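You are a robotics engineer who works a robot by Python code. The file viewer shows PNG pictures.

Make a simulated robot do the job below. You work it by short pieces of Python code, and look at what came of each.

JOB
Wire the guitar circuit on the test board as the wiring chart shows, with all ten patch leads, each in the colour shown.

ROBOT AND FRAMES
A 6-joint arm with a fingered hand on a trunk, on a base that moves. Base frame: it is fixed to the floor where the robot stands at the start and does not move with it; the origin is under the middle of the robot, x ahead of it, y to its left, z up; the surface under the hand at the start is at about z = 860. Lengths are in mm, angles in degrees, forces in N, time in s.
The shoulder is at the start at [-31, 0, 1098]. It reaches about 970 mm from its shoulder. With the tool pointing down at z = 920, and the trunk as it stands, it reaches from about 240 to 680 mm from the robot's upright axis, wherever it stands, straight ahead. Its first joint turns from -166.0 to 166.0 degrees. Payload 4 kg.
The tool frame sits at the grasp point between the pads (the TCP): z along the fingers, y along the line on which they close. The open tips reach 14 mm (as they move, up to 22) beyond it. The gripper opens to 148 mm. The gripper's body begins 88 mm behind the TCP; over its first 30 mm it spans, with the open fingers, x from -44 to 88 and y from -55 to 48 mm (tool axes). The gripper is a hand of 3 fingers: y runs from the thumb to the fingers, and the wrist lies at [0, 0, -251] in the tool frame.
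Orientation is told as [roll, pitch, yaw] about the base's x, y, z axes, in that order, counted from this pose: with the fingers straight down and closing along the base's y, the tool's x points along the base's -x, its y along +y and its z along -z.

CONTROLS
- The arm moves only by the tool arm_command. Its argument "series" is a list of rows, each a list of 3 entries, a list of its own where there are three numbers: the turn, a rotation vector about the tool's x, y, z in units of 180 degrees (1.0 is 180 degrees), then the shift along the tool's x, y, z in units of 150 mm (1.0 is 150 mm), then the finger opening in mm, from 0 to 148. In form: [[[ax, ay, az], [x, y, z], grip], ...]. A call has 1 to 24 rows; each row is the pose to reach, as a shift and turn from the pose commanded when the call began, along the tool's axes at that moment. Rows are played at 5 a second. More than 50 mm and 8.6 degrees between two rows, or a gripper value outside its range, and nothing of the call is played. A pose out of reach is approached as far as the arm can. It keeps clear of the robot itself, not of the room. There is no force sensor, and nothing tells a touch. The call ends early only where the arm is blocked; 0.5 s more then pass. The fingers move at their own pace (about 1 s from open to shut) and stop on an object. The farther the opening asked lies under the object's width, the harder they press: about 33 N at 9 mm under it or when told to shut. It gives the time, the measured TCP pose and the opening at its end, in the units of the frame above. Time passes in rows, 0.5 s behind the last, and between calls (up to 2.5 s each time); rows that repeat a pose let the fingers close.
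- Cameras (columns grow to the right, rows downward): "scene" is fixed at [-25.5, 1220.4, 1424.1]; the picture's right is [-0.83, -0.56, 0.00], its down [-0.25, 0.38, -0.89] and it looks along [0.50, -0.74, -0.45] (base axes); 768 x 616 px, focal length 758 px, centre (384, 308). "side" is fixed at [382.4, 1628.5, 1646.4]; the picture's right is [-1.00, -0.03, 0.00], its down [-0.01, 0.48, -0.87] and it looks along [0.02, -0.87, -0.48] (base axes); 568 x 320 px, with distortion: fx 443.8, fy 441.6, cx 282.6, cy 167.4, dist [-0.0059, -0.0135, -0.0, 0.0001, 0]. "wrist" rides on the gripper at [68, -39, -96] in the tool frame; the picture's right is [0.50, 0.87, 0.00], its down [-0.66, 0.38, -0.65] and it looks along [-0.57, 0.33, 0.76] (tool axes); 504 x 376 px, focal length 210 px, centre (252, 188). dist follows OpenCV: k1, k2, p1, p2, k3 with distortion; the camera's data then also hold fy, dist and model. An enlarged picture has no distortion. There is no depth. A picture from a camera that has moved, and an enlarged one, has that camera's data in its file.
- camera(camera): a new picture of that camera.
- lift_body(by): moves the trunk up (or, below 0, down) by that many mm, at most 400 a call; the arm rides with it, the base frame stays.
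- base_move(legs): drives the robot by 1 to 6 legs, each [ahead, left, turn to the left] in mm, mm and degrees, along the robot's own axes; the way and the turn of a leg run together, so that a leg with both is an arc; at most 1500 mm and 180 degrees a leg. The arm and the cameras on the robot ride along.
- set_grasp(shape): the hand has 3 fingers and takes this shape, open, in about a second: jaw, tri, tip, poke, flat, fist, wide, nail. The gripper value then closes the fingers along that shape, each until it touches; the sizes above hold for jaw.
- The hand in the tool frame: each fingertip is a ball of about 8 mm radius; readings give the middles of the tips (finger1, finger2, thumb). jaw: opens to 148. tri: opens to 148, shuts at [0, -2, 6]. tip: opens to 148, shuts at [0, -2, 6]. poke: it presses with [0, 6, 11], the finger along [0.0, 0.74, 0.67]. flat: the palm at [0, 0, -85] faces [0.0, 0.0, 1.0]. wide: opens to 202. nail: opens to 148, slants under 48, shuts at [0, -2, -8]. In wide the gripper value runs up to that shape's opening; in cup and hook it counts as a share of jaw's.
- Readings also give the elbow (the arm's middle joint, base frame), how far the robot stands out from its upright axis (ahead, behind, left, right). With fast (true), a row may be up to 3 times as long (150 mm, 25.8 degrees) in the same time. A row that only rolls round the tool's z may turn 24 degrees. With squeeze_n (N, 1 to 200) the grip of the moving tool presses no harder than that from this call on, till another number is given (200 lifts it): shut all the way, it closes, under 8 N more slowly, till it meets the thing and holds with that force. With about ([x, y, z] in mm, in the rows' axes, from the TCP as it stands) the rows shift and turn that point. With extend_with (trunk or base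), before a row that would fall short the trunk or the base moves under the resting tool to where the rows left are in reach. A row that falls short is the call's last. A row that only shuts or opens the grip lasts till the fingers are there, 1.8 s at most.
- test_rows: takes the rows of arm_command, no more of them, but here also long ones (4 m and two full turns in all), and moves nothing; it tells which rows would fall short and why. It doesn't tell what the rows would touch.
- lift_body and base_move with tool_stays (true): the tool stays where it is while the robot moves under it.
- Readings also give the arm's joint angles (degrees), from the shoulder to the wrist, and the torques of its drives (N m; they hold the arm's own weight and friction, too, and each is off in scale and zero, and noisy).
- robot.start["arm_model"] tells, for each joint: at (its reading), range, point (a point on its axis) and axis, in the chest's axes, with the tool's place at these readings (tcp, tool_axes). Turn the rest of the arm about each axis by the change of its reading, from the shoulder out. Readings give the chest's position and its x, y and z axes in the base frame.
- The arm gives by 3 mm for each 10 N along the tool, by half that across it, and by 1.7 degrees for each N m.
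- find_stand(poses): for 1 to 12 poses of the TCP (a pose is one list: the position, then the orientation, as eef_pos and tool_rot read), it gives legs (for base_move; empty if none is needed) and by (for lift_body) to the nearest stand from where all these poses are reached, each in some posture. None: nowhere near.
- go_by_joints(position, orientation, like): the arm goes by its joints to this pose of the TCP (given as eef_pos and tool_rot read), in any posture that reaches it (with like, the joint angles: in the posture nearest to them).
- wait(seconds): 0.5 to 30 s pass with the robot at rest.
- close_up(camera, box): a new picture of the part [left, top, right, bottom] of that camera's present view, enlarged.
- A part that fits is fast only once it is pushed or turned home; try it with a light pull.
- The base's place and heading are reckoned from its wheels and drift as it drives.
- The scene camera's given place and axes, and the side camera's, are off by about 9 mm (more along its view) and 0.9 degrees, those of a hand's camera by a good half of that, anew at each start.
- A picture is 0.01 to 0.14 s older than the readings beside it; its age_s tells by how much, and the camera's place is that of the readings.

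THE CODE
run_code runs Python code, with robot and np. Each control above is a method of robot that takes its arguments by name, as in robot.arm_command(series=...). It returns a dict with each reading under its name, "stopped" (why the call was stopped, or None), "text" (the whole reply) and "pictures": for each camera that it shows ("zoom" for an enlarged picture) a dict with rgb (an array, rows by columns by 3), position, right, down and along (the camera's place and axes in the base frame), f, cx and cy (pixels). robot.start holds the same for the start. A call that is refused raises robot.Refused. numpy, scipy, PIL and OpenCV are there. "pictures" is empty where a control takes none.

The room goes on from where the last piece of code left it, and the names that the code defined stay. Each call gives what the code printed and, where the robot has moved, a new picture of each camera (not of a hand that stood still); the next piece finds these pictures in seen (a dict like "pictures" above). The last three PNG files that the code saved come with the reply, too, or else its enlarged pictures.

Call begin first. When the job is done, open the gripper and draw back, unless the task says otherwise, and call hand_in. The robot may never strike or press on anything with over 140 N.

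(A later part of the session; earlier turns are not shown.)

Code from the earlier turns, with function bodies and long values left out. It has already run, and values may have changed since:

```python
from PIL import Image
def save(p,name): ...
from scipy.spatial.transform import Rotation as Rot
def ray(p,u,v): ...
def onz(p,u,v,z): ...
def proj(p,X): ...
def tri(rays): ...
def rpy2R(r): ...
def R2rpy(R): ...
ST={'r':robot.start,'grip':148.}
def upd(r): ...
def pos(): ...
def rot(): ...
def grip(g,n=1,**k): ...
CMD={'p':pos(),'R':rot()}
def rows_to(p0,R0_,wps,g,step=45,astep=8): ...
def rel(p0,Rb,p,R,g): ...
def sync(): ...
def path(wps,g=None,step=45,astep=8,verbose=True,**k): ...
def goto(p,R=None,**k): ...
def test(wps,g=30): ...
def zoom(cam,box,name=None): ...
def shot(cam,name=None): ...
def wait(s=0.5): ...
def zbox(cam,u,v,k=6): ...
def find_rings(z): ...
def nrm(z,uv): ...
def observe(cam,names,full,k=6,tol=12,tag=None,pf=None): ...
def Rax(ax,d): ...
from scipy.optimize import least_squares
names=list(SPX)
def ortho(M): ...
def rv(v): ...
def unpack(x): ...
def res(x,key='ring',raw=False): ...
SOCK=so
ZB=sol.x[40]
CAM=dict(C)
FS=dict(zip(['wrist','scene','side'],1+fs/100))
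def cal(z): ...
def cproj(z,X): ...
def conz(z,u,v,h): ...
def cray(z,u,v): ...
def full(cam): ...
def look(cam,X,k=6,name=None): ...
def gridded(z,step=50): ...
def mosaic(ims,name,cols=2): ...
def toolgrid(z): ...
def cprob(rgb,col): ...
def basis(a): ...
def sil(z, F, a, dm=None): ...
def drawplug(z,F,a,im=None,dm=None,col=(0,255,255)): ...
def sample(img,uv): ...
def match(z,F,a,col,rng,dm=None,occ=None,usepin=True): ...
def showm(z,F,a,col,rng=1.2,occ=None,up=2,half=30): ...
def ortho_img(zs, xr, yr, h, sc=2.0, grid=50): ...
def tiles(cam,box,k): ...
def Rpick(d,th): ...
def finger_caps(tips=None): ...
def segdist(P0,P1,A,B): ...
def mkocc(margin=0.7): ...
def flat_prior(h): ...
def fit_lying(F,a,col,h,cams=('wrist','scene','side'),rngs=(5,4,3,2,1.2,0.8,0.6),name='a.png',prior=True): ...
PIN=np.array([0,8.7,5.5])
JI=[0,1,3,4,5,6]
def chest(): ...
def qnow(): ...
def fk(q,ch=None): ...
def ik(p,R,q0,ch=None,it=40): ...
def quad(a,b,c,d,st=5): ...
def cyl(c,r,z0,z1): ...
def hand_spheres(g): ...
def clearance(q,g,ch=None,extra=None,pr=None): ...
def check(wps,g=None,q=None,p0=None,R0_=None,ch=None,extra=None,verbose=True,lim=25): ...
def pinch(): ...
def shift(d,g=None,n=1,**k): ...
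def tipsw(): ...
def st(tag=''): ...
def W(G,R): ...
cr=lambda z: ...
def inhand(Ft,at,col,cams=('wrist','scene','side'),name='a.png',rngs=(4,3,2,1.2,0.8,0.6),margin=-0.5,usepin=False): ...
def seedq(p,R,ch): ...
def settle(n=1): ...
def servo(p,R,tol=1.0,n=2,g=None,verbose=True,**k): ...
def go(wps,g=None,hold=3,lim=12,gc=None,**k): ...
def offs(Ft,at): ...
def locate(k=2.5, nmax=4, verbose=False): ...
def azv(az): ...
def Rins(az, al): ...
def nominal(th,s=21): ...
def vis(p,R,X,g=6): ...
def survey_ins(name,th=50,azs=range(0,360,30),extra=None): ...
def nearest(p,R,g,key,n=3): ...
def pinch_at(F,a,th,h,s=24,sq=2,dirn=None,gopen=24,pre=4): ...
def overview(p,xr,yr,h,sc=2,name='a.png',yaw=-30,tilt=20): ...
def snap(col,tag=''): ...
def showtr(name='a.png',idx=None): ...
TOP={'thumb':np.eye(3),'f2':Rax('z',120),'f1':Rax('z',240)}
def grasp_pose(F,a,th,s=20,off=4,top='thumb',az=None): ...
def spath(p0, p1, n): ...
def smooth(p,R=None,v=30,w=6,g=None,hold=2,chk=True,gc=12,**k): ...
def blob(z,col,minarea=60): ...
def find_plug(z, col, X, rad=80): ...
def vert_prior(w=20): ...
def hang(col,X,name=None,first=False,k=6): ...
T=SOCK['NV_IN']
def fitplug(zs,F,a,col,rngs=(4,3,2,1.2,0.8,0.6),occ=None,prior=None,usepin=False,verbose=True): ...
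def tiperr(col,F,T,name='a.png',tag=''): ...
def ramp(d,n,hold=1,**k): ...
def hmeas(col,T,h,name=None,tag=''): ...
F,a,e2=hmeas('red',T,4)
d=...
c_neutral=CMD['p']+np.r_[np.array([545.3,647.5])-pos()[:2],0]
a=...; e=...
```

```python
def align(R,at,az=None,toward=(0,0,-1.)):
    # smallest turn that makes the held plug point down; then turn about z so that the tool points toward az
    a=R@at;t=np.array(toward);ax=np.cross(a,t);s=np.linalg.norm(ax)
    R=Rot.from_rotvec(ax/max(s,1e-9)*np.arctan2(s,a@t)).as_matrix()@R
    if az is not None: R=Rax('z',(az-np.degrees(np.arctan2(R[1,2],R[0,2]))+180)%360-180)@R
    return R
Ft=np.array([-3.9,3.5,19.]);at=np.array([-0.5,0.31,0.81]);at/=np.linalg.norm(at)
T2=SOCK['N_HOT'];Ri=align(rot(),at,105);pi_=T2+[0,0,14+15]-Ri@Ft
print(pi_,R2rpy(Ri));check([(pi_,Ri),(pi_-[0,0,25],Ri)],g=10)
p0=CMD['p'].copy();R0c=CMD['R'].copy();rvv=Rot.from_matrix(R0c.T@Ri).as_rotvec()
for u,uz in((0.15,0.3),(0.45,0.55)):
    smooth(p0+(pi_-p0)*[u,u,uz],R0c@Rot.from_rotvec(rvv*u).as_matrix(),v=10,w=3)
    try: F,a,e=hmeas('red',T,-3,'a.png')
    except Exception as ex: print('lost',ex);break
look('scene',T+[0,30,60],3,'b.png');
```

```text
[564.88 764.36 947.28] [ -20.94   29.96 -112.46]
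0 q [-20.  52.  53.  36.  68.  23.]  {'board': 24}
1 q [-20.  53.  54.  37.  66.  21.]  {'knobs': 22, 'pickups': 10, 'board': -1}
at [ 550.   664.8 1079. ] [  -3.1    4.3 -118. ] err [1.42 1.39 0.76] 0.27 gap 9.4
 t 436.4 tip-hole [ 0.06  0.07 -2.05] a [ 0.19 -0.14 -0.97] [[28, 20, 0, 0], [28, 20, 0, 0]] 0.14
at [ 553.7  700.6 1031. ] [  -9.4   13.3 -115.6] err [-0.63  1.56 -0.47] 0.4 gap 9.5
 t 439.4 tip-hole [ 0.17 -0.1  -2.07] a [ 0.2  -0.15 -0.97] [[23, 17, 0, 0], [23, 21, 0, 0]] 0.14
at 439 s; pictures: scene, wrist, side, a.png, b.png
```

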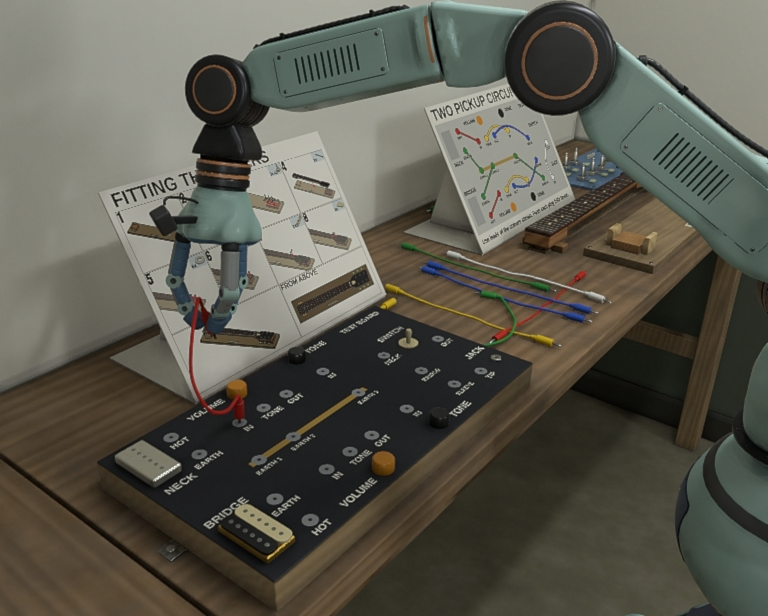

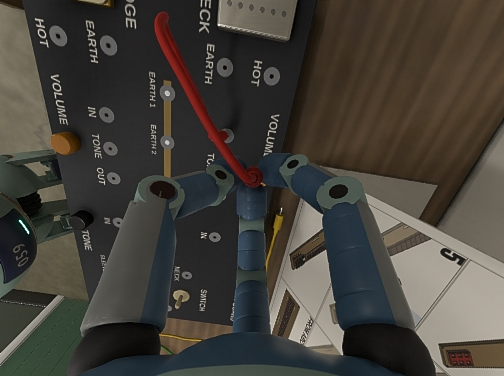

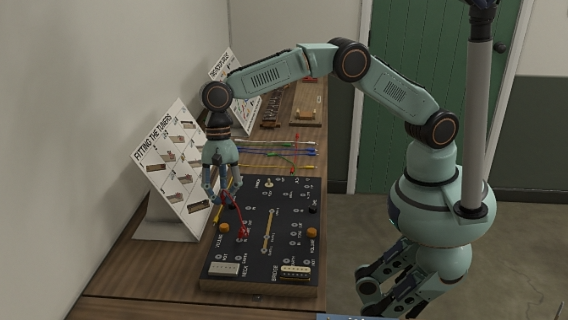

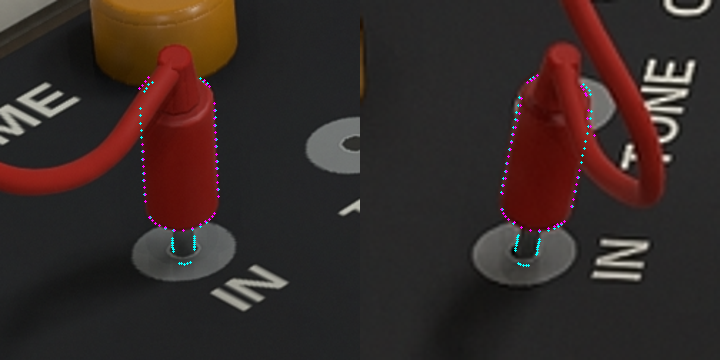

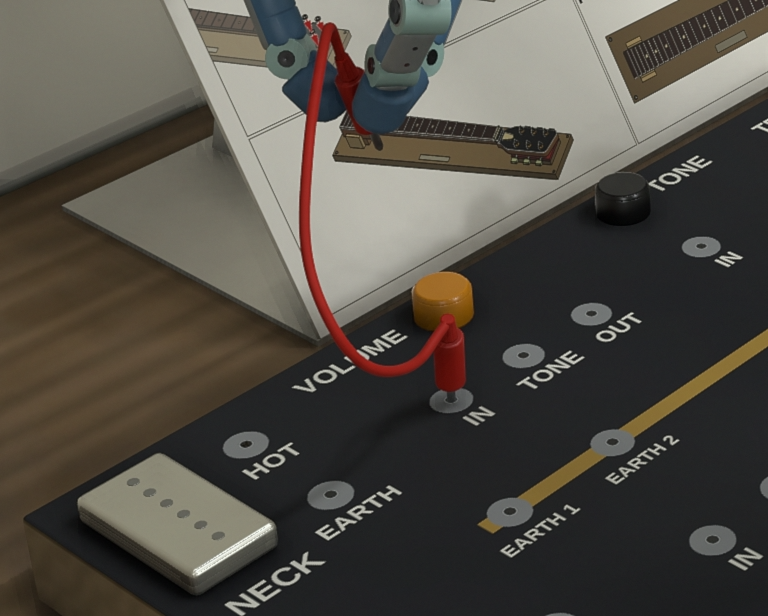

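```python
for u,uz in((0.75,0.8),(1,1)):
    smooth(p0+(pi_-p0)*[u,u,uz],R0c@Rot.from_rotvec(rvv*u).as_matrix(),v=10,w=3)
    try: F,a,e=hmeas('red',T,-3)
    except Exception as ex: print('lost',ex)
def held(col,T,name='a.png',rngs=(3,2,1.2,.8,.6),cams=('scene','side'),tag=''):
    global Ft,at
    F=pos()+rot()@Ft;a=rot()@at;zs=[look(c,F-a*5,6) for c in cams];occ=mkocc(-0.5)
    F,a,info=fitplug(zs,F,a,col,rngs=rngs,occ=occ,verbose=False)
    if name: mosaic([showm(q,F,a,col,1.5,occ)[0] for q in zs],name,len(zs))
    e=F+13.7*a-T;print(tag,'t',ST['r']['t'],'tip-hole',e,'a',a.round(3),info['n'],round(info['rms'],2),'sd',info['sd'])
    if info['sd'].max()<1.0: Ft=rot().T@(F-pos());at=rot().T@a
    return F,a,e
F2,a2,e2=held('red',T2,rngs=(5,4,3,2,1.2,.8,.6));print(Ft,at)
look('scene',T+[0,50,30],4,'b.png');
```

```text
at [560.9 735.8 985.6] [ -15.8   22.3 -113.6] err [0.81 1.13 0.91] 0.23 gap 9.5
 t 442.6 tip-hole [ 0.02 -0.02 -2.05] a [ 0.2  -0.14 -0.97] [[28, 17, 0, 0], [17, 20, 0, 0]] 0.14
at [564.3 765.8 947.7] [ -20.9   29.7 -112.5] err [-0.58  1.44  0.42] 0.27 gap 9.5
 t 445.2 tip-hole [ 0.16  0.04 -2.08] a [ 0.2  -0.14 -0.97] [[28, 16, 0, 0], [27, 17, 0, 0]] 0.13
 t 445.2 tip-hole [-1.08  0.85 17.56] a [-0.02  0.03 -1.  ] [[6, 17, 0, 0], [5, 21, 0, 0]] 0.1 sd [0.22 0.29 0.09]
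[-3.75  2.86 17.05] [-0.48  0.29  0.83]
at 445 s; pictures: scene, wrist, side, a.png, b.png
```

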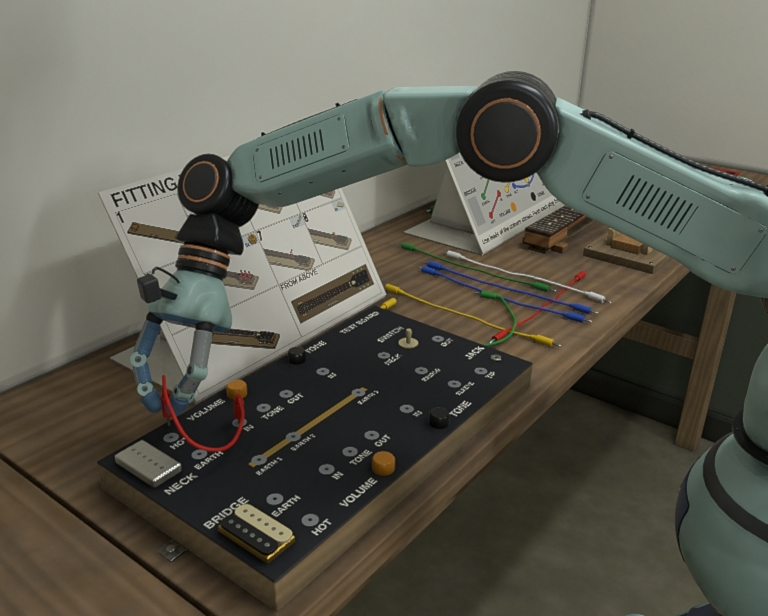

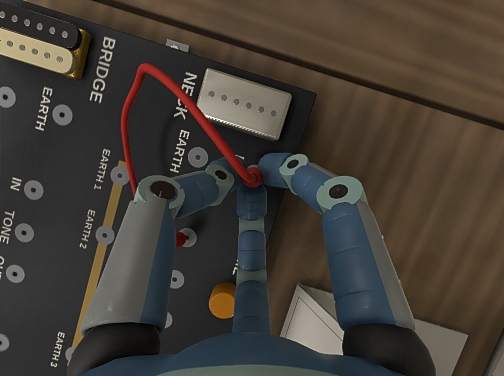

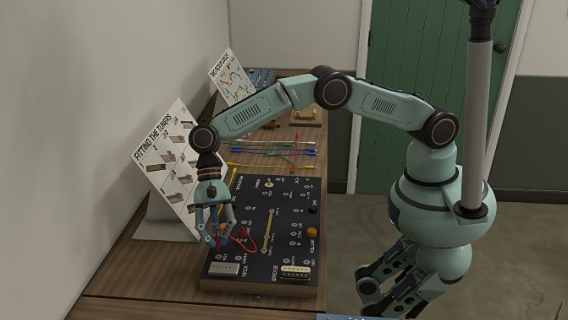

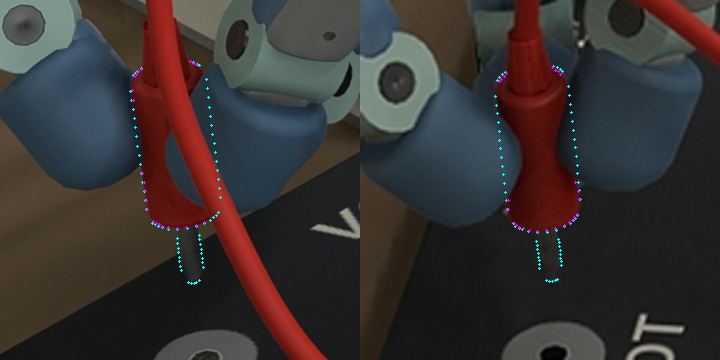

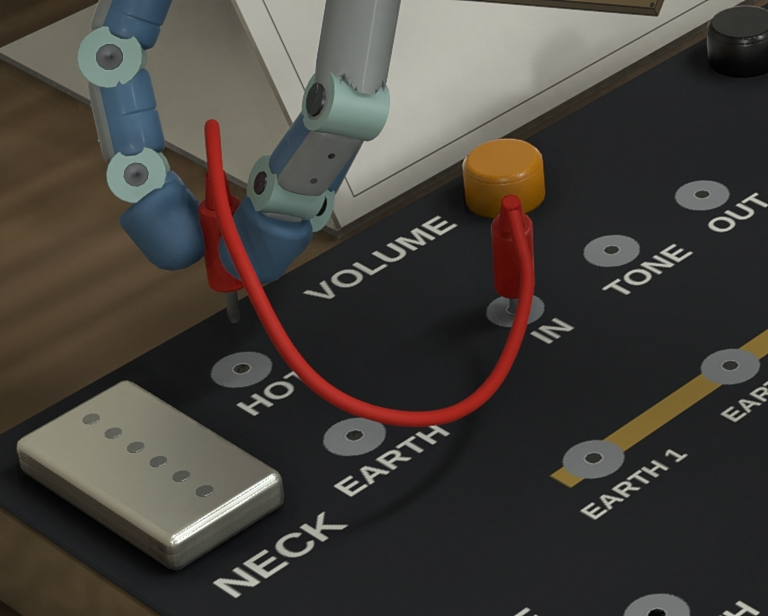

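```python
def tq(): return np.array(ST['r']['joint torques'])[JI]
def force(t0):
    p,R,pts,axs=fk(qnow());J=np.cross(axs,p-pts)/1000;w=np.array([1,1,2,5,5,.1])
    return -np.linalg.lstsq(J*w[:,None],(tq()-t0)*w,rcond=None)[0]
def move_plug(F,a,Ft_target,upright=True,n=4,hold=2,gain=1.):
    # shift/turn the commanded pose so that the held plug's front goes to Ft_target, upright
    dR=align(np.eye(3),a) if upright and a[2]>-np.cos(np.radians(1.2)) else np.eye(3)
    d=Ft_target-F;d[:2]*=gain;p=F+d+dR@(CMD['p']-F);R=dR@CMD['R'];p0,R0c=CMD['p'].copy(),CMD['R'].copy();rvv=Rot.from_matrix(R0c.T@R).as_rotvec()
    path([(p0+(p-p0)*u,R0c@Rot.from_rotvec(rvv*u).as_matrix()) for u in list(np.arange(1,n+1)/n)+[1]*hold],verbose=False)
move_plug(F2,a2,T2+[0,0,13.7+4]);F2,a2,e2=held('red',T2)
for i in range(2):
    if np.linalg.norm(e2[:2])<0.7: break
    move_plug(F2,a2,T2+[0,0,13.7+3],gain=.7,upright=False);F2,a2,e2=held('red',T2)
t0=tq()
ramp(np.r_[-e2[:2]*.5,-e2[2]-3],3,hold=2);F2,a2,e2=held('red',T2,name='b.png');print('force',force(t0),ST['r']['fingertips'])
```

```text
t 446.9 tip-hole [0.74 0.61 4.3 ] a [ 0.01 -0.   -1.  ] [[8, 15, 0, 0], [5, 20, 0, 0]] 0.12 sd [0.18 0.28 0.11]
 t 448.6 tip-hole [ 0.05 -0.18  2.35] a [ 0.02 -0.01 -1.  ] [[10, 13, 0, 0], [5, 18, 0, 0]] 0.16 sd [0.22 0.28 0.11]
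 t 450.1 tip-hole [ 0.26  0.03 -2.91] a [ 0.01  0.   -1.  ] [[6, 18, 0, 0], [3, 20, 0, 0]] 0.13 sd [0.21 0.35 0.13]
force [ 0.35 -0.37  1.88] [[11.3, 6.7, 6.3], [-9.5, 4.6, 5.2], [0.1, -10.7, 5.0]]
at 450 s; pictures: scene, wrist, side, a.png, b.png
```

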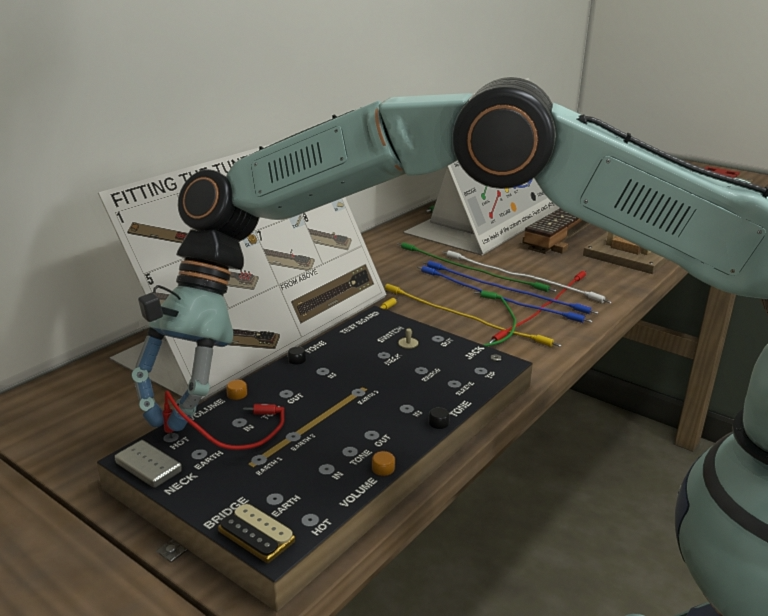

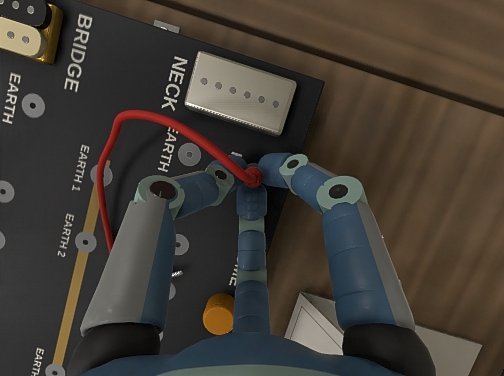

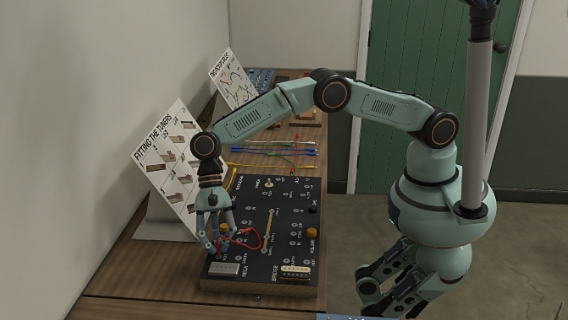

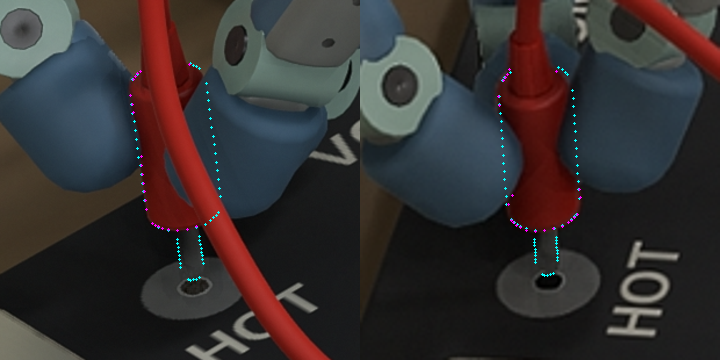

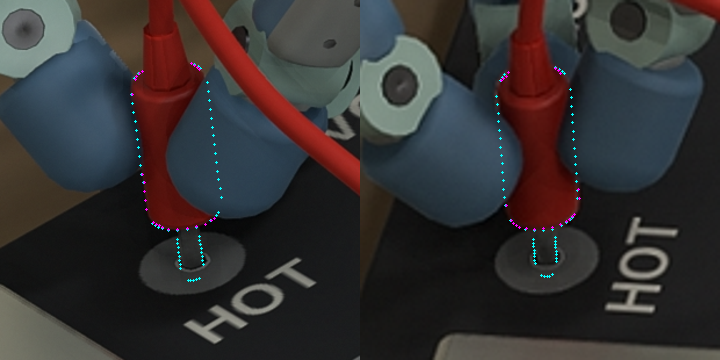

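```python
for i in range(5):
    ramp([0,0,-3],2,hold=2);F2,a2,e2=held('red',T2,name='a.png');f=force(t0);print('   force',f,'cmd-meas',CMD['p']-pos(),ST['r']['fingertips'])
    if f[2]>22 or e2[2]<-13: break
```

```text
t 451.4 tip-hole [ 0.19  0.17 -4.31] a [ 0.01  0.02 -1.  ] [[7, 16, 0, 0], [3, 19, 0, 0]] 0.12 sd [0.19 0.27 0.11]
   force [ 0.41 -1.13  4.86] cmd-meas [-0.22 -1.89 -1.02] [[11.0, 5.9, 5.2], [-8.3, 4.6, 5.1], [0.1, -10.7, 5.0]]
 t 452.8 tip-hole [ 0.09  0.42 -7.07] a [ 0.    0.04 -1.  ] [[7, 17, 0, 0], [3, 20, 0, 0]] 0.09 sd [0.17 0.27 0.09]
   force [ 0.16 -0.36  3.96] cmd-meas [-0.42 -1.29 -0.52] [[11.0, 5.9, 5.2], [-8.3, 4.6, 5.1], [0.1, -10.7, 5.0]]
 t 454.1 tip-hole [ 0.15  0.23 -8.4 ] a [ 0.    0.04 -1.  ] [[6, 16, 0, 0], [3, 20, 0, 0]] 0.14 sd [0.17 0.28 0.1 ]
   force [ 0.29 -0.58  8.75] cmd-meas [-0.02 -0.09 -2.82] [[11.0, 5.9, 5.2], [-8.3, 4.6, 5.1], [0.1, -10.7, 5.0]]
 t 455.4 tip-hole [ 0.11  0.32 -9.03] a [-0.    0.04 -1.  ] [[5, 16, 0, 0], [3, 21, 0, 0]] 0.14 sd [0.18 0.32 0.09]
   force [-0.22 -0.99 13.  ] cmd-meas [ 0.48 -0.69 -4.32] [[11.0, 5.9, 5.2], [-8.3, 4.2, 4.2], [0.1, -10.7, 5.0]]
 t 456.7 tip-hole [-0.03  0.59 -9.81] a [ 0.    0.05 -1.  ] [[9, 18, 0, 0], [6, 21, 0, 0]] 0.12 sd [0.18 0.34 0.09]
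   force [ 0.5  -2.78 16.03] cmd-meas [-1.12  0.01 -5.72] [[12.1, 6.1, 5.7], [-8.3, 4.2, 4.2], [0.1, -12.5, 5.0]]
at 457 s; pictures: scene, wrist, side, a.png
```

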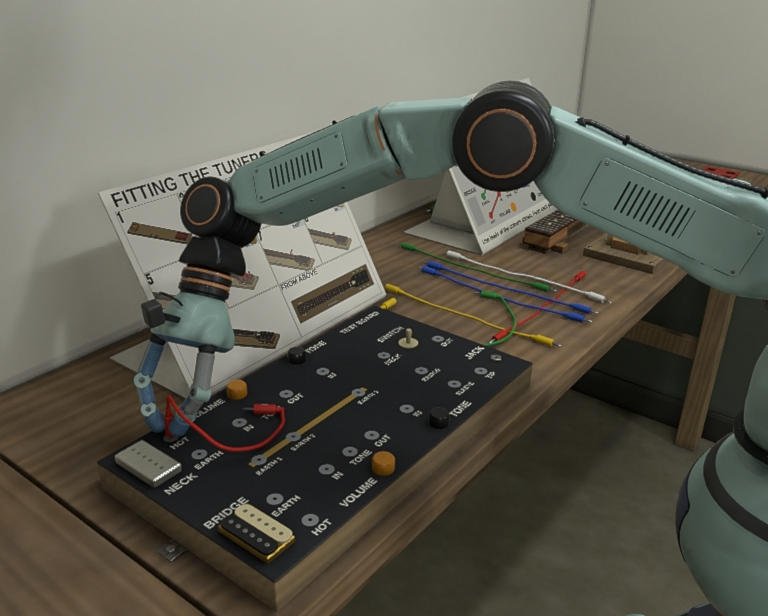

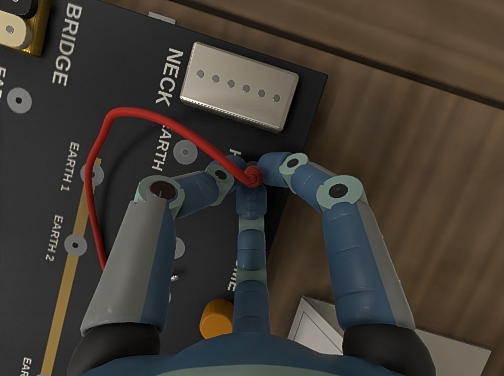

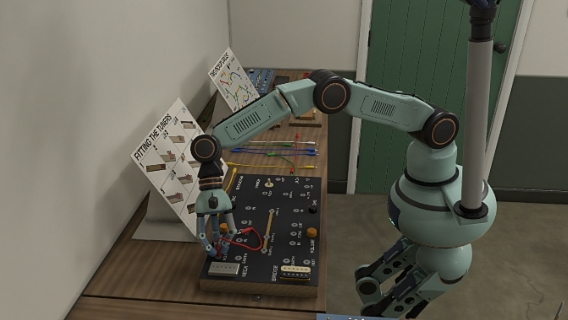

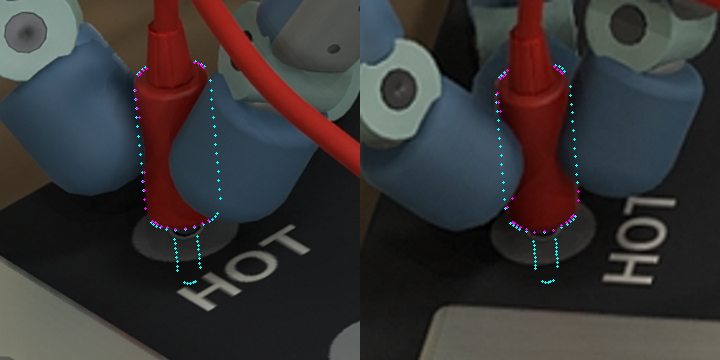

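```python
def upright_R(R):
    return align(R,np.array([0,0,1.]))
ramp([0,0,3],1,hold=0);grip(28,3)
Fs,as_,_=hang('red',F2);print('after release',Fs+13.7*as_-T2,as_)
Rv=upright_R(CMD['R']);top=T2+[0,0,Fs[2]-T2[2]]
pv=top+[0,0,20+6]
off=CMD['p']-pos();off[2]=0
smooth(pv+[0,0,3],Rv,v=8,w=6,gc=28);servo(pv,Rv)
Fs,as_,_=hang('red',Fs,name='b.png');print('before grip',Fs+13.7*as_-T2,as_)
grip(0,4,squeeze_n=20);print(ST['r']['finger_gap'],ST['r']['fingertips']);t0=tq()
Ft=rot().T@(Fs-pos());at=rot().T@as_
for i in range(4):
    ramp([0,0,-3],2,hold=2);F2,a2,e2=held('red',T2,name='a.png');f=force(t0);print('   force',f,'cmd-meas',CMD['p']-pos(),ST['r']['fingertips'])
    if f[2]>18: break
```

```text
after release [ 0.28  0.11 -9.88] [ 0.02  0.01 -1.  ]
at [564.1 772.7 931.5] [   0.    -0.2 -106.4] err [ 0.14  1.35 -1.19] 0.29 gap 28.6
servo err [-0.46 -1.15 -0.09] 0.29
before grip [ 0.42 -0.2  -9.79] [ 0.03 -0.   -1.  ]
5.0 [[9.8, 6.8, 6.7], [-8.7, 5.2, 5.3], [-0.7, -10.0, 6.0]]
 t 466.4 tip-hole [ 0.07  0.15 -9.85] a [-0.    0.01 -1.  ] [[6, 14, 0, 0], [1, 20, 0, 0]] 0.09 sd [0.22 0.47 0.09]
   force [-0.25 -0.63  4.93] cmd-meas [ 0.   -2.38 -1.64] [[9.8, 6.8, 6.7], [-8.7, 5.2, 5.3], [-0.4, -8.7, 6.1]]
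 t 467.3 tip-hole [-0.    0.37 -9.89] a [-0.02  0.03 -1.  ] [[6, 14, 0, 0], [1, 21, 0, 0]] 0.09 sd [0.22 0.46 0.09]
   force [-0.8   0.27 12.71] cmd-meas [-0.3  -1.98 -4.24] [[9.8, 6.8, 6.7], [-8.7, 5.2, 5.3], [-0.4, -8.7, 6.1]]
 t 468.2 tip-hole [ -0.13   0.15 -12.35] a [-0.02  0.02 -1.  ] [[6, 14, 0, 0], [1, 18, 0, 0]] 0.09 sd [0.21 0.4  0.09]
   force [-0.77  0.06 12.94] cmd-meas [ 0.5  -2.68 -5.74] [[9.8, 6.8, 6.7], [-8.7, 5.2, 5.3], [-0.4, -8.7, 6.1]]
 t 469.1 tip-hole [ -0.27   0.15 -13.92] a [-0.02  0.01 -1.  ] [[4, 13, 0, 0], [1, 21, 0, 0]] 0.07 sd [0.19 0.28 0.09]
   force [-1.1   0.62 16.1 ] cmd-meas [-0.4  -3.08 -5.54] [[9.8, 6.8, 6.7], [-8.7, 5.2, 5.3], [-0.4, -8.7, 6.1]]
at 469 s; pictures: scene, wrist, side, b.png, a.png
```

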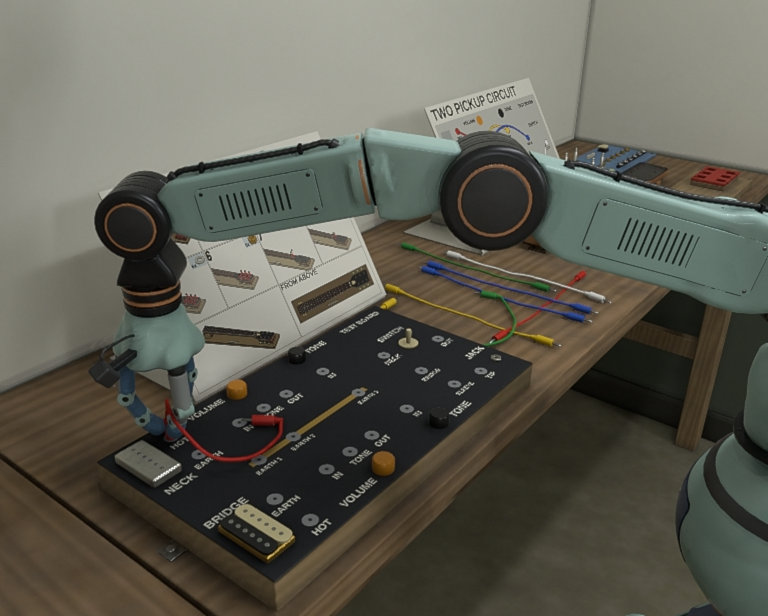

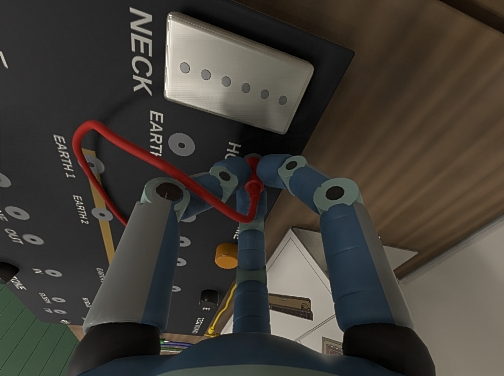

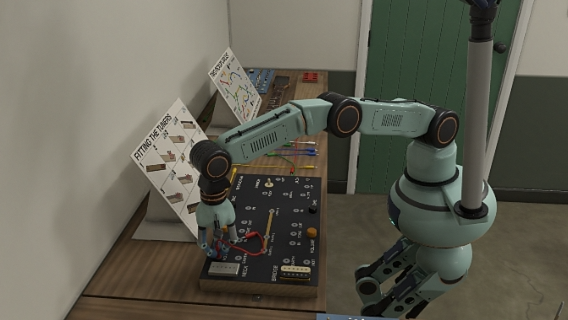

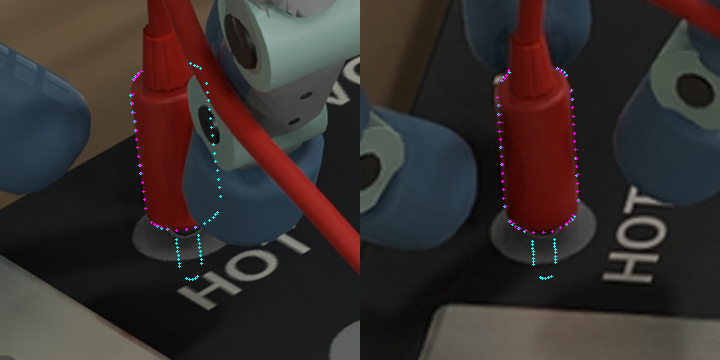

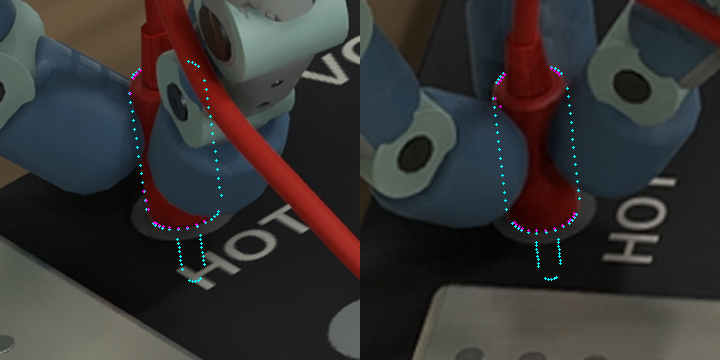

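```python
ramp([0,0,-2],2,hold=2);F2,a2,e2=held('red',T2,name=None);print('   force',force(t0))
ramp([0,0,7],3,hold=2);F2,a2,e2=held('red',T2,name=None);print('   force',force(t0))
ramp([0,0,1.5],2,hold=2);F2,a2,e2=held('red',T2,name=None);print('   force',force(t0))
grip(34,3);smooth(CMD['p']+[0,0,50],None,v=15);smooth([500,700,1050],[0,0,-60])
Fs,as_,info=hang('red',T2,name='b.png');print('seated',Fs-T2,as_)
USED={'N_HOT'}
overview([440,700,1120],(380,640),(580,860),906,sc=2.6);
```

```text
t 470.0 tip-hole [ -0.32   0.24 -13.95] a [-0.02  0.01 -1.  ] [[4, 13, 0, 0], [1, 21, 0, 0]] 0.08 sd [0.19 0.33 0.1 ]
   force [-1.47  0.63 20.4 ]
 t 471.1 tip-hole [ -0.38   0.31 -13.94] a [-0.02  0.02 -1.  ] [[4, 14, 0, 0], [1, 21, 0, 0]] 0.09 sd [0.2  0.3  0.09]
   force [-1.22  0.72  8.33]
 t 472.0 tip-hole [ -0.19   0.25 -13.93] a [-0.01  0.02 -1.  ] [[5, 14, 0, 0], [1, 21, 0, 0]] 0.09 sd [0.19 0.3  0.09]
   force [0.24 1.68 3.3 ]
at [563.2 769.9 973.2] [   0.1   -0.3 -106.5] err [-0.6   1.18 -0.66] 0.33 gap 34.8
at [ 500.1  703.1 1049.8] [  0.    0.1 -60.1] err [ 0.1  3.1 -0.2] 0.14 gap 34.8
seated [ 0.12 -0.48 -0.05] [ 0.03 -0.01 -1.  ]
at [ 439.3  702.8 1120.6] [-10.3  17.5 -31.5] err [-0.7  2.8  0.6] 0.28 gap 147.4
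at 480 s; pictures: scene, wrist, side, b.png, a.png
```

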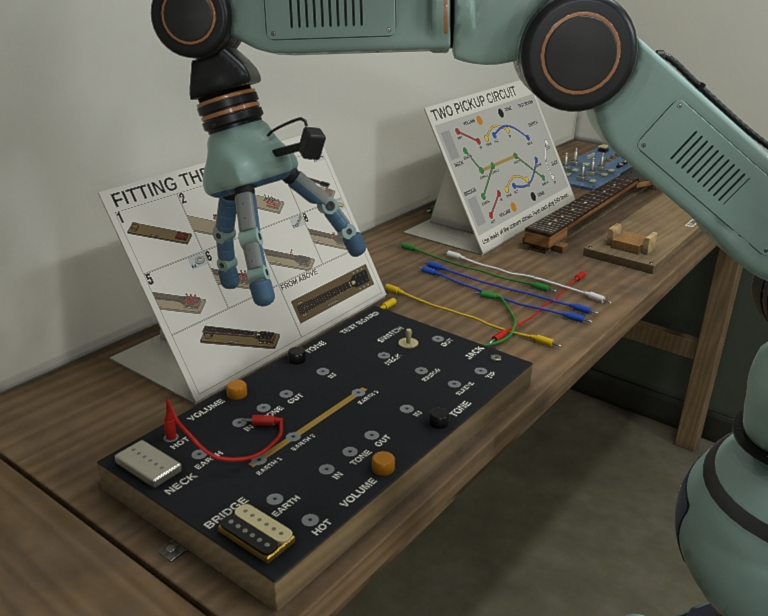

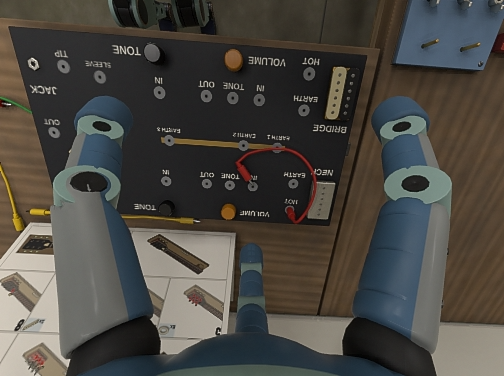

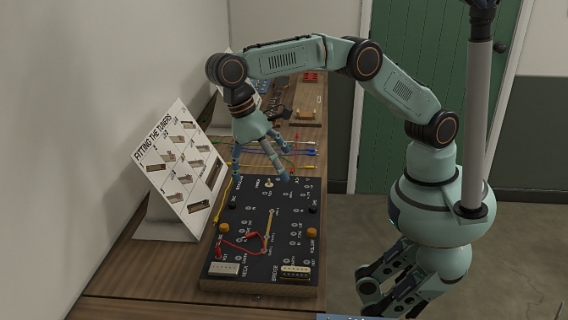

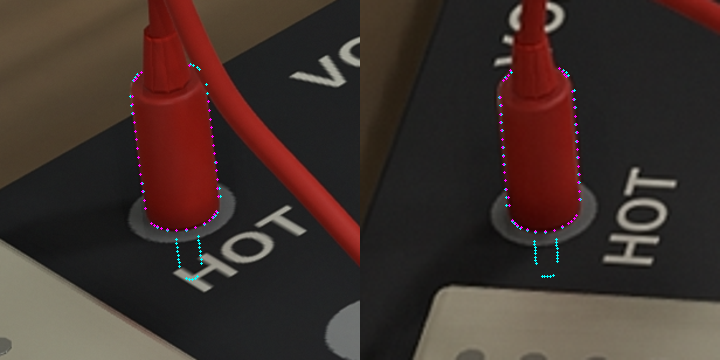

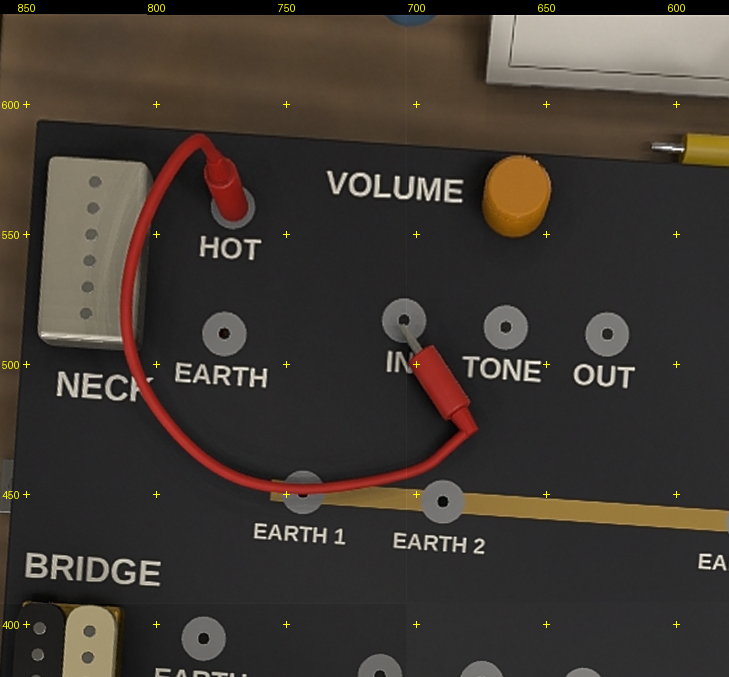

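```python
F,a,info=fit_lying([504,697,906],[.85,.53,0],'red',906,prior=False)
def PW(G,Rb,top): return (np.array(G,float)-Rb@PIN,Rb@TOP[top])
for th in(45,52):
  for top in('f1',):
    Rb=Rpick(a,th);G=F-a*21;G[2]=910;print(th,top,R2rpy(Rb@TOP[top]))
    T=SOCK['NV_IN'];Ri=Rins(95,90-th)
    check([PW(G+[0,0,130],Rpick(a,0),top),PW(G+[0,0,60]-a*30,Rb,top),PW(G,Rb,top),PW(G+[0,0,40],Rb,top),PW(G+[0,0,70],Rpick(a,0),top),PW(T+[0,0,70],Rins(95,0),top),PW(T+[0,0,40],Ri,top)],g=24)
```

```text
fit F [503.5  698.43 906.27] a [ 0.84  0.55 -0.  ] [[28, 16, 0, 0], [28, 15, 0, 0], [28, 16, 0, 0]] 0.17
45 f1 [  26.57   37.76 -107.49]
0 q [-31.  31.  69.  -5.  72.  59.]  {}
1 q [-28.  14. 126.  -2. -13.  55.] {'sing'} {}
2 q [-28.  25. 121.  -2. -19.  55.]  {'board': -2}
3 q [-28.  20. 121.  -1. -13.  55.]  {'board': 18}
4 q [-30.  34.  74.  -5.  64.  60.] {'sing'} {}
5 q [-29.  39.  67.  -5.  67. 177.] {'j6'} {}
6 q [-12.  39.  85.  55.  56. 121.]  {'knobs': 15, 'board': 8}
52 f1 [  32.62   43.03 -103.56]
0 q [-31.  31.  69.  -5.  72.  59.]  {}
1 q [-28.  15. 130.  -4. -25.  57.] {'sing'} {}
2 q [-27.  27. 125.  -4. -31.  56.]  {'board': -2}
3 q [-28.  21. 125.  -3. -25.  57.]  {'board': 18}
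4 q [-30.  34.  74.  -5.  64.  60.] {'sing'} {}
5 q [-29.  39.  67.  -5.  67. 177.] {'j6'} {}
6 q [-14.  37.  84.  46.  53. 130.]  {'knobs': 17, 'board': 11}
at 480 s; pictures: a.png
```

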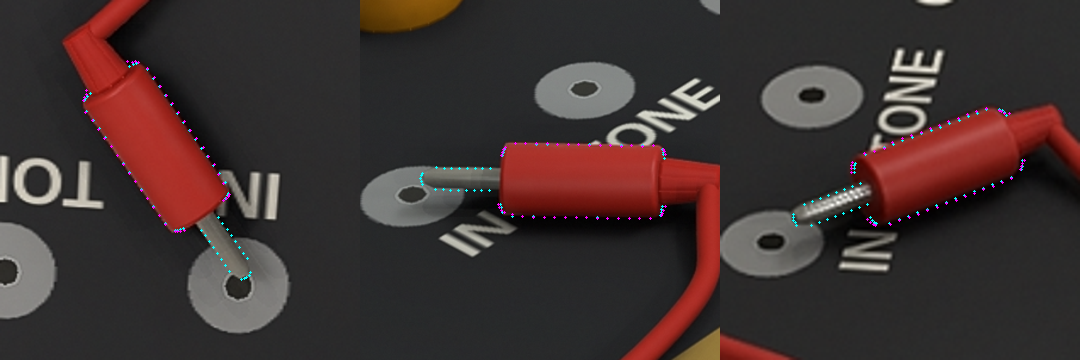

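```python
GT=dict(R=np.eye(3),t=np.zeros(3))
def pos(): return GT['R']@np.array(ST['r']['eef_pos'],float)+GT['t']
def rot(): return GT['R']@rpy2R(ST['r']['tool_rot'])
def chest(): return GT['R']@np.array(ST['r']['chest position'])+GT['t'],GT['R']@ortho(np.array(ST['r']['chest axes']).T)
def drive(legs):
    pc,Rc=pos(),rot();dp=Rc.T@(CMD['p']-pc);dR=Rc.T@CMD['R']
    r=upd(robot.base_move(legs=legs));wait(0.5);print('base',ST['r']['robot x, y, heading'],r['stopped']);sync()
def register(views):
    A=[];B=[];RR=[]
    for p,R in views:
        go([(np.array(p,float),R)],g=148,squeeze_n=200,verbose=False)
        if not A:
            # coarse first
            fz=cal(shot('wrist'))
        pt,Rt,n=locate_free();print('  seen',n,'dev',pt-pos(),np.degrees(Rot.from_matrix(Rt@rot().T).as_rotvec()))
        if n>=4: A.append(pos());B.append(pt);RR.append(Rot.from_matrix(Rt@rot().T).as_rotvec()[2])
    dR=Rax('z',np.degrees(np.mean(RR)));dt=np.mean(B,0)-dR@np.mean(A,0)
    GT['R']=dR@GT['R'];GT['t']=dR@GT['t']+dt;CMD['p']=dR@CMD['p']+dt;CMD['R']=dR@CMD['R'];print('GT',GT['t'],np.degrees(np.arctan2(GT['R'][1,0],GT['R'][0,0])))
def locate_free(k=3):
    fz=cal(full('wrist'));X=np.array([SOCK[n] for n in names]);got={}
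    for z in tiles('wrist',[100,0,420,245],k):
        for d in find_rings(z):
            P_=onz(z,*d['ring'],ZB);ds=np.linalg.norm(X-P_,axis=1);j=np.argmin(ds)
            if ds[j]<18 and names[j] not in USED: got[names[j]]=nrm(z,d['ring'])
    tp,tR=pos(),rot()
    def f(x):
        R=rv(x[3:])@tR;c=tp+x[:3]+R@CAM['wrist'][0];Rc=R@CAM['wrist'][1];r=[x[:3]/10,x[3:]/np.array([.12,.12,1])]
        for n,o in got.items():
            Y=Rc.T@(SOCK[n]-c);r.append((Y[:2]/Y[2]/1*FS['wrist']/FS['wrist']-o)*Y[2]/0.08)
        return np.concatenate(r)
    s=least_squares(f,np.zeros(6),loss='soft_l1')
    return tp+s.x[:3],rv(s.x[3:])@tR,len(got)
RV=Rax('y',20)@rpy2R([0,0,-30])
go([(np.array([420,480,1130.]),RV)],verbose=False)
drive([[20,200,0]])
register([([430,660,1110],RV),([430,560,1090],RV),([440,620,1060],RV)])
```

```text
base [13.3, 594.6, 1.2] None
  seen 14 dev [ 1.02 -2.54 -0.95] [ 0.03 -0.05 -0.14]
  seen 14 dev [-0.34 -2.68 -0.93] [-0.05  0.01 -0.18]
  seen 14 dev [-0.11 -2.02 -0.66] [-0.02 -0.01 -0.21]
GT [-1.73 -1.06 -0.84] -0.17846961194339128
at 489 s; pictures: scene, wrist, side, 832_zoom.png, 833_zoom.png, 834_zoom.png
```

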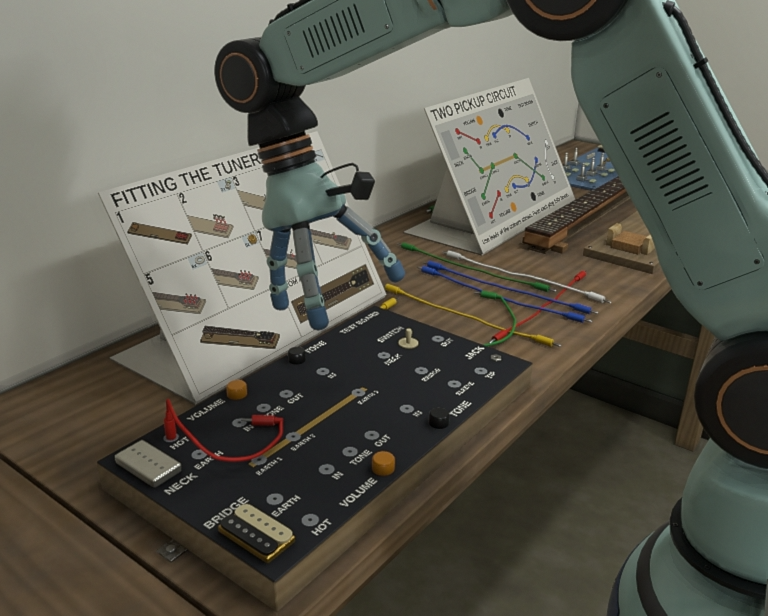

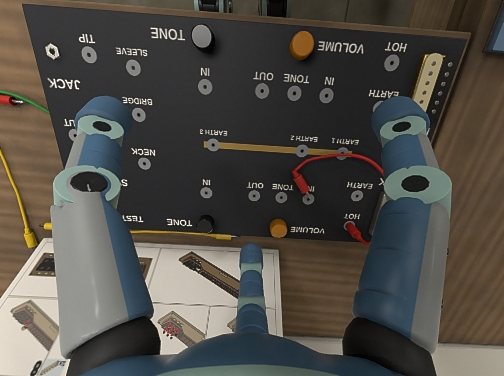

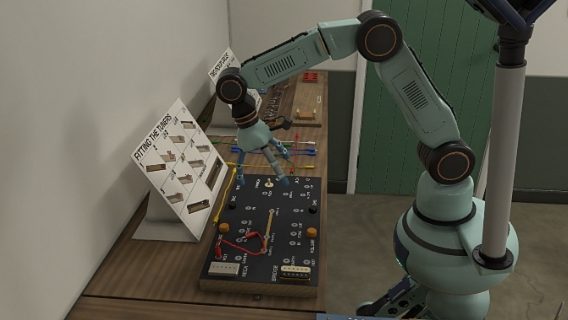

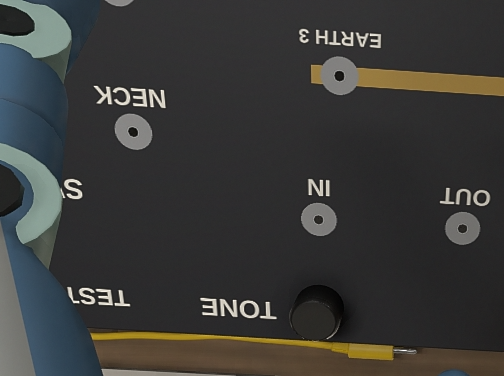

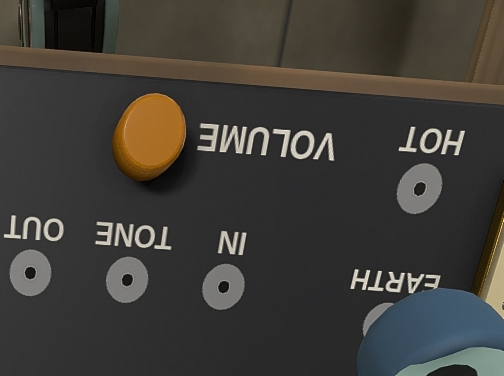

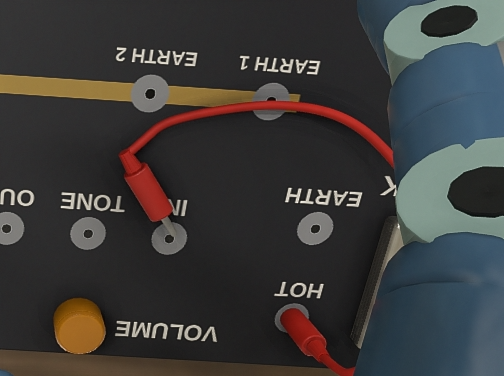

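```python
def blank(): Image.new('RGB',(8,8)).save('a.png')
blank()
for th in(48,):
  for top in('f1','thumb'):
    Rb=Rpick(a,th);G=F-a*21;G[2]=910;print(th,top,R2rpy(Rb@TOP[top]))
    T=SOCK['NV_IN'];Ri=Rins(100,90-th)
    wps=[PW(G+[0,0,130],Rpick(a,0),top),PW(G+[0,0,60]-a*30,Rb,top),PW(G,Rb,top),PW(G+[0,0,40],Rb,top),PW(G+[0,0,70],Rpick(a,0),top),PW(T+[0,0,40],Ri,top)]
    if top=='thumb': wps=[W(G+[0,0,130],[0,0,-130])]+wps
    check(wps,g=24)
print(test([PW(G+[0,0,130],Rpick(a,0),'f1'),PW(G+[0,0,60]-a*30,Rb,'f1'),PW(G,Rb,'f1')])['text'])
```

```text
48 f1 [  29.04   40.06 -105.93]
0 q [-11.  16.  92.  -2.  63.  39.]  {}
1 q [  5.   8. 139. 119.  32. -90.]  {}
2 q [   2.   19.  135.  134.   36. -104.]  {'board': -2}
3 q [  2.  13. 135. 126.  31. -94.]  {'board': 18}
4 q [-11.  20.  97.  -2.  54.  40.]  {}
5 q [  8.  36.  89.  45.  68. 108.]  {'knobs': 13, 'board': 9}
48 thumb [-48.     0.   123.28]
0 q [-11.  14.  95.  -2.  62.  53.]  {}
1 q [-11.  16.  92.  -2.  63. 159.]  {}
2 q [  5.   8. 139. 119.  32.  30.]  {}
3 q [  2.  20. 135. 134.  36.  16.]  {'board': -2}
4 q [  2.  13. 135. 126.  31.  26.]  {'board': 18}
5 q [-11.  20.  97.  -2.  54. 160.]  {}
6 q [  8.  36.  89.  45.  68. 228.] {'j6'} {'knobs': 13, 'board': 9}
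every row is in reach
fingertips at the last pose, as now bent (base frame): [[537.0, 724.0, 977.0], [507.0, 620.0, 886.0], [429.0, 738.0, 886.0]]
at 489 s; pictures: scene, wrist, side, a.png
```

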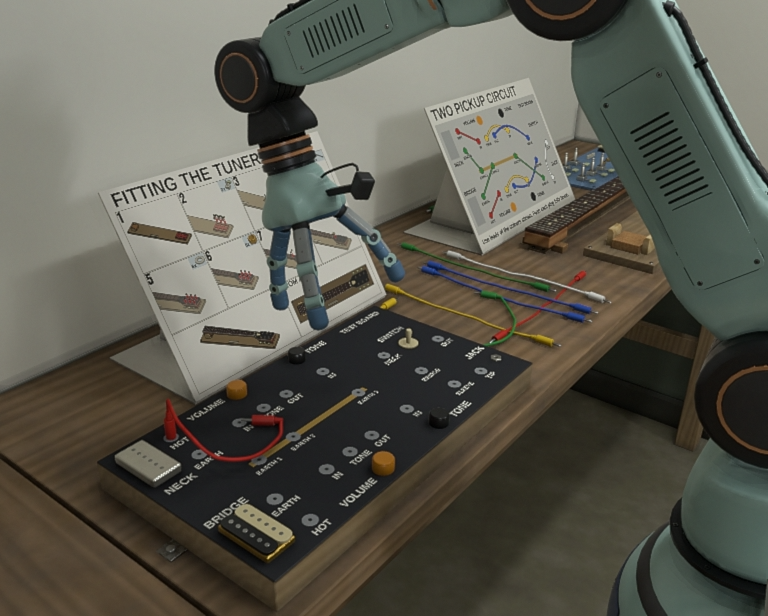

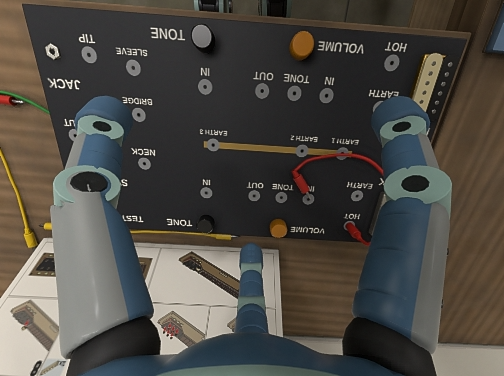

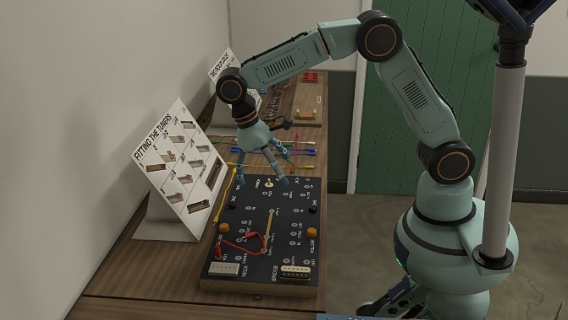

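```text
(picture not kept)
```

```python
th=50;top='f1';Rb=Rpick(a,th);G=F-a*21;G[2]=910
go([PW(G+[0,0,130],Rpick(a,0),top)],g=40,verbose=False);smooth(*PW(G+[0,0,60]-a*35,Rb,top),gc=40,w=5)
F,a,info=fit_lying(F,a,'red',906,cams=['wrist'],name='b.png')
Rb=Rpick(a,th);G=F-a*21;G[2]=910
def tipsb(top): return (np.array(ST['r']['fingertips'])@TOP[top].T).round(1).tolist()
def st2(tag,top): print(tag,'pinch',pos()+rot()@TOP[top].T@PIN,'gap',ST['r']['finger_gap'],tipsb(top),'f',force(t0))
smooth(*PW(G+[0,0,13],Rb,top),g=24,gc=24,v=20);servo(*PW(G+[0,0,13],Rb,top));t0=tq()
ramp([0,0,-17],2,hold=2);st2('down',top)
ramp([0,0,-4],2,hold=2,g=15,squeeze_n=8);st2('15',top)
ramp([0,0,-1],2,hold=3,g=10);st2('10',top);TR=[];snap('red')
ramp([0,0,30],4,hold=1);st2('up',top);snap('red')
showtr()
```

```text
at [459.46 669.31 980.26] [  31.1   41.5 -104.1] err [ 1.62  0.85 -0.  ] 0.39 gap 38.8
fit F [505.57 697.57 906.  ] a [ 0.84  0.54 -0.  ] [[20, 13, 0, 0]] 0.11
at [490.22 687.11 933.16] [  30.9   41.6 -104.9] err [ 1.11  0.21 -0.04] 0.1 gap 24.6
servo err [ 1.21  0.61 -1.24] 0.12
down pinch [487.92 687.52 908.25] gap 23.1 [[1.0, -20.2, 5.2], [17.0, 8.8, 6.1], [-15.0, 8.1, 4.8]] f [ 1.59  0.97 10.4 ]
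15 pinch [487.2  688.82 904.45] gap 18.0 [[0.4, -6.8, 0.5], [11.4, 4.4, 4.1], [-10.3, 5.5, 2.7]] f [-8.32  2.23 16.53]
10 pinch [487.02 689.04 904.25] gap 17.7 [[0.7, -7.2, 1.7], [12.5, 4.5, 3.4], [-10.3, 5.5, 2.7]] f [-5.06  2.44 15.88]
t 502.0  17.7 [[5.9, 4.2, 1.7], [-10.2, 8.6, 3.4], [0.4, -11.7, 2.7]]
up pinch [490.08 688.05 928.76] gap 12.9 [[0.7, -8.8, 4.7], [11.8, 6.4, 5.8], [-11.1, 6.0, 5.6]] f [-2.2  -1.26  1.81]
t 503.5  12.9 [[7.3, 5.0, 4.7], [-11.4, 7.0, 5.8], [0.3, -12.6, 5.6]]
at 503 s; pictures: scene, wrist, side, b.png, a.png
```

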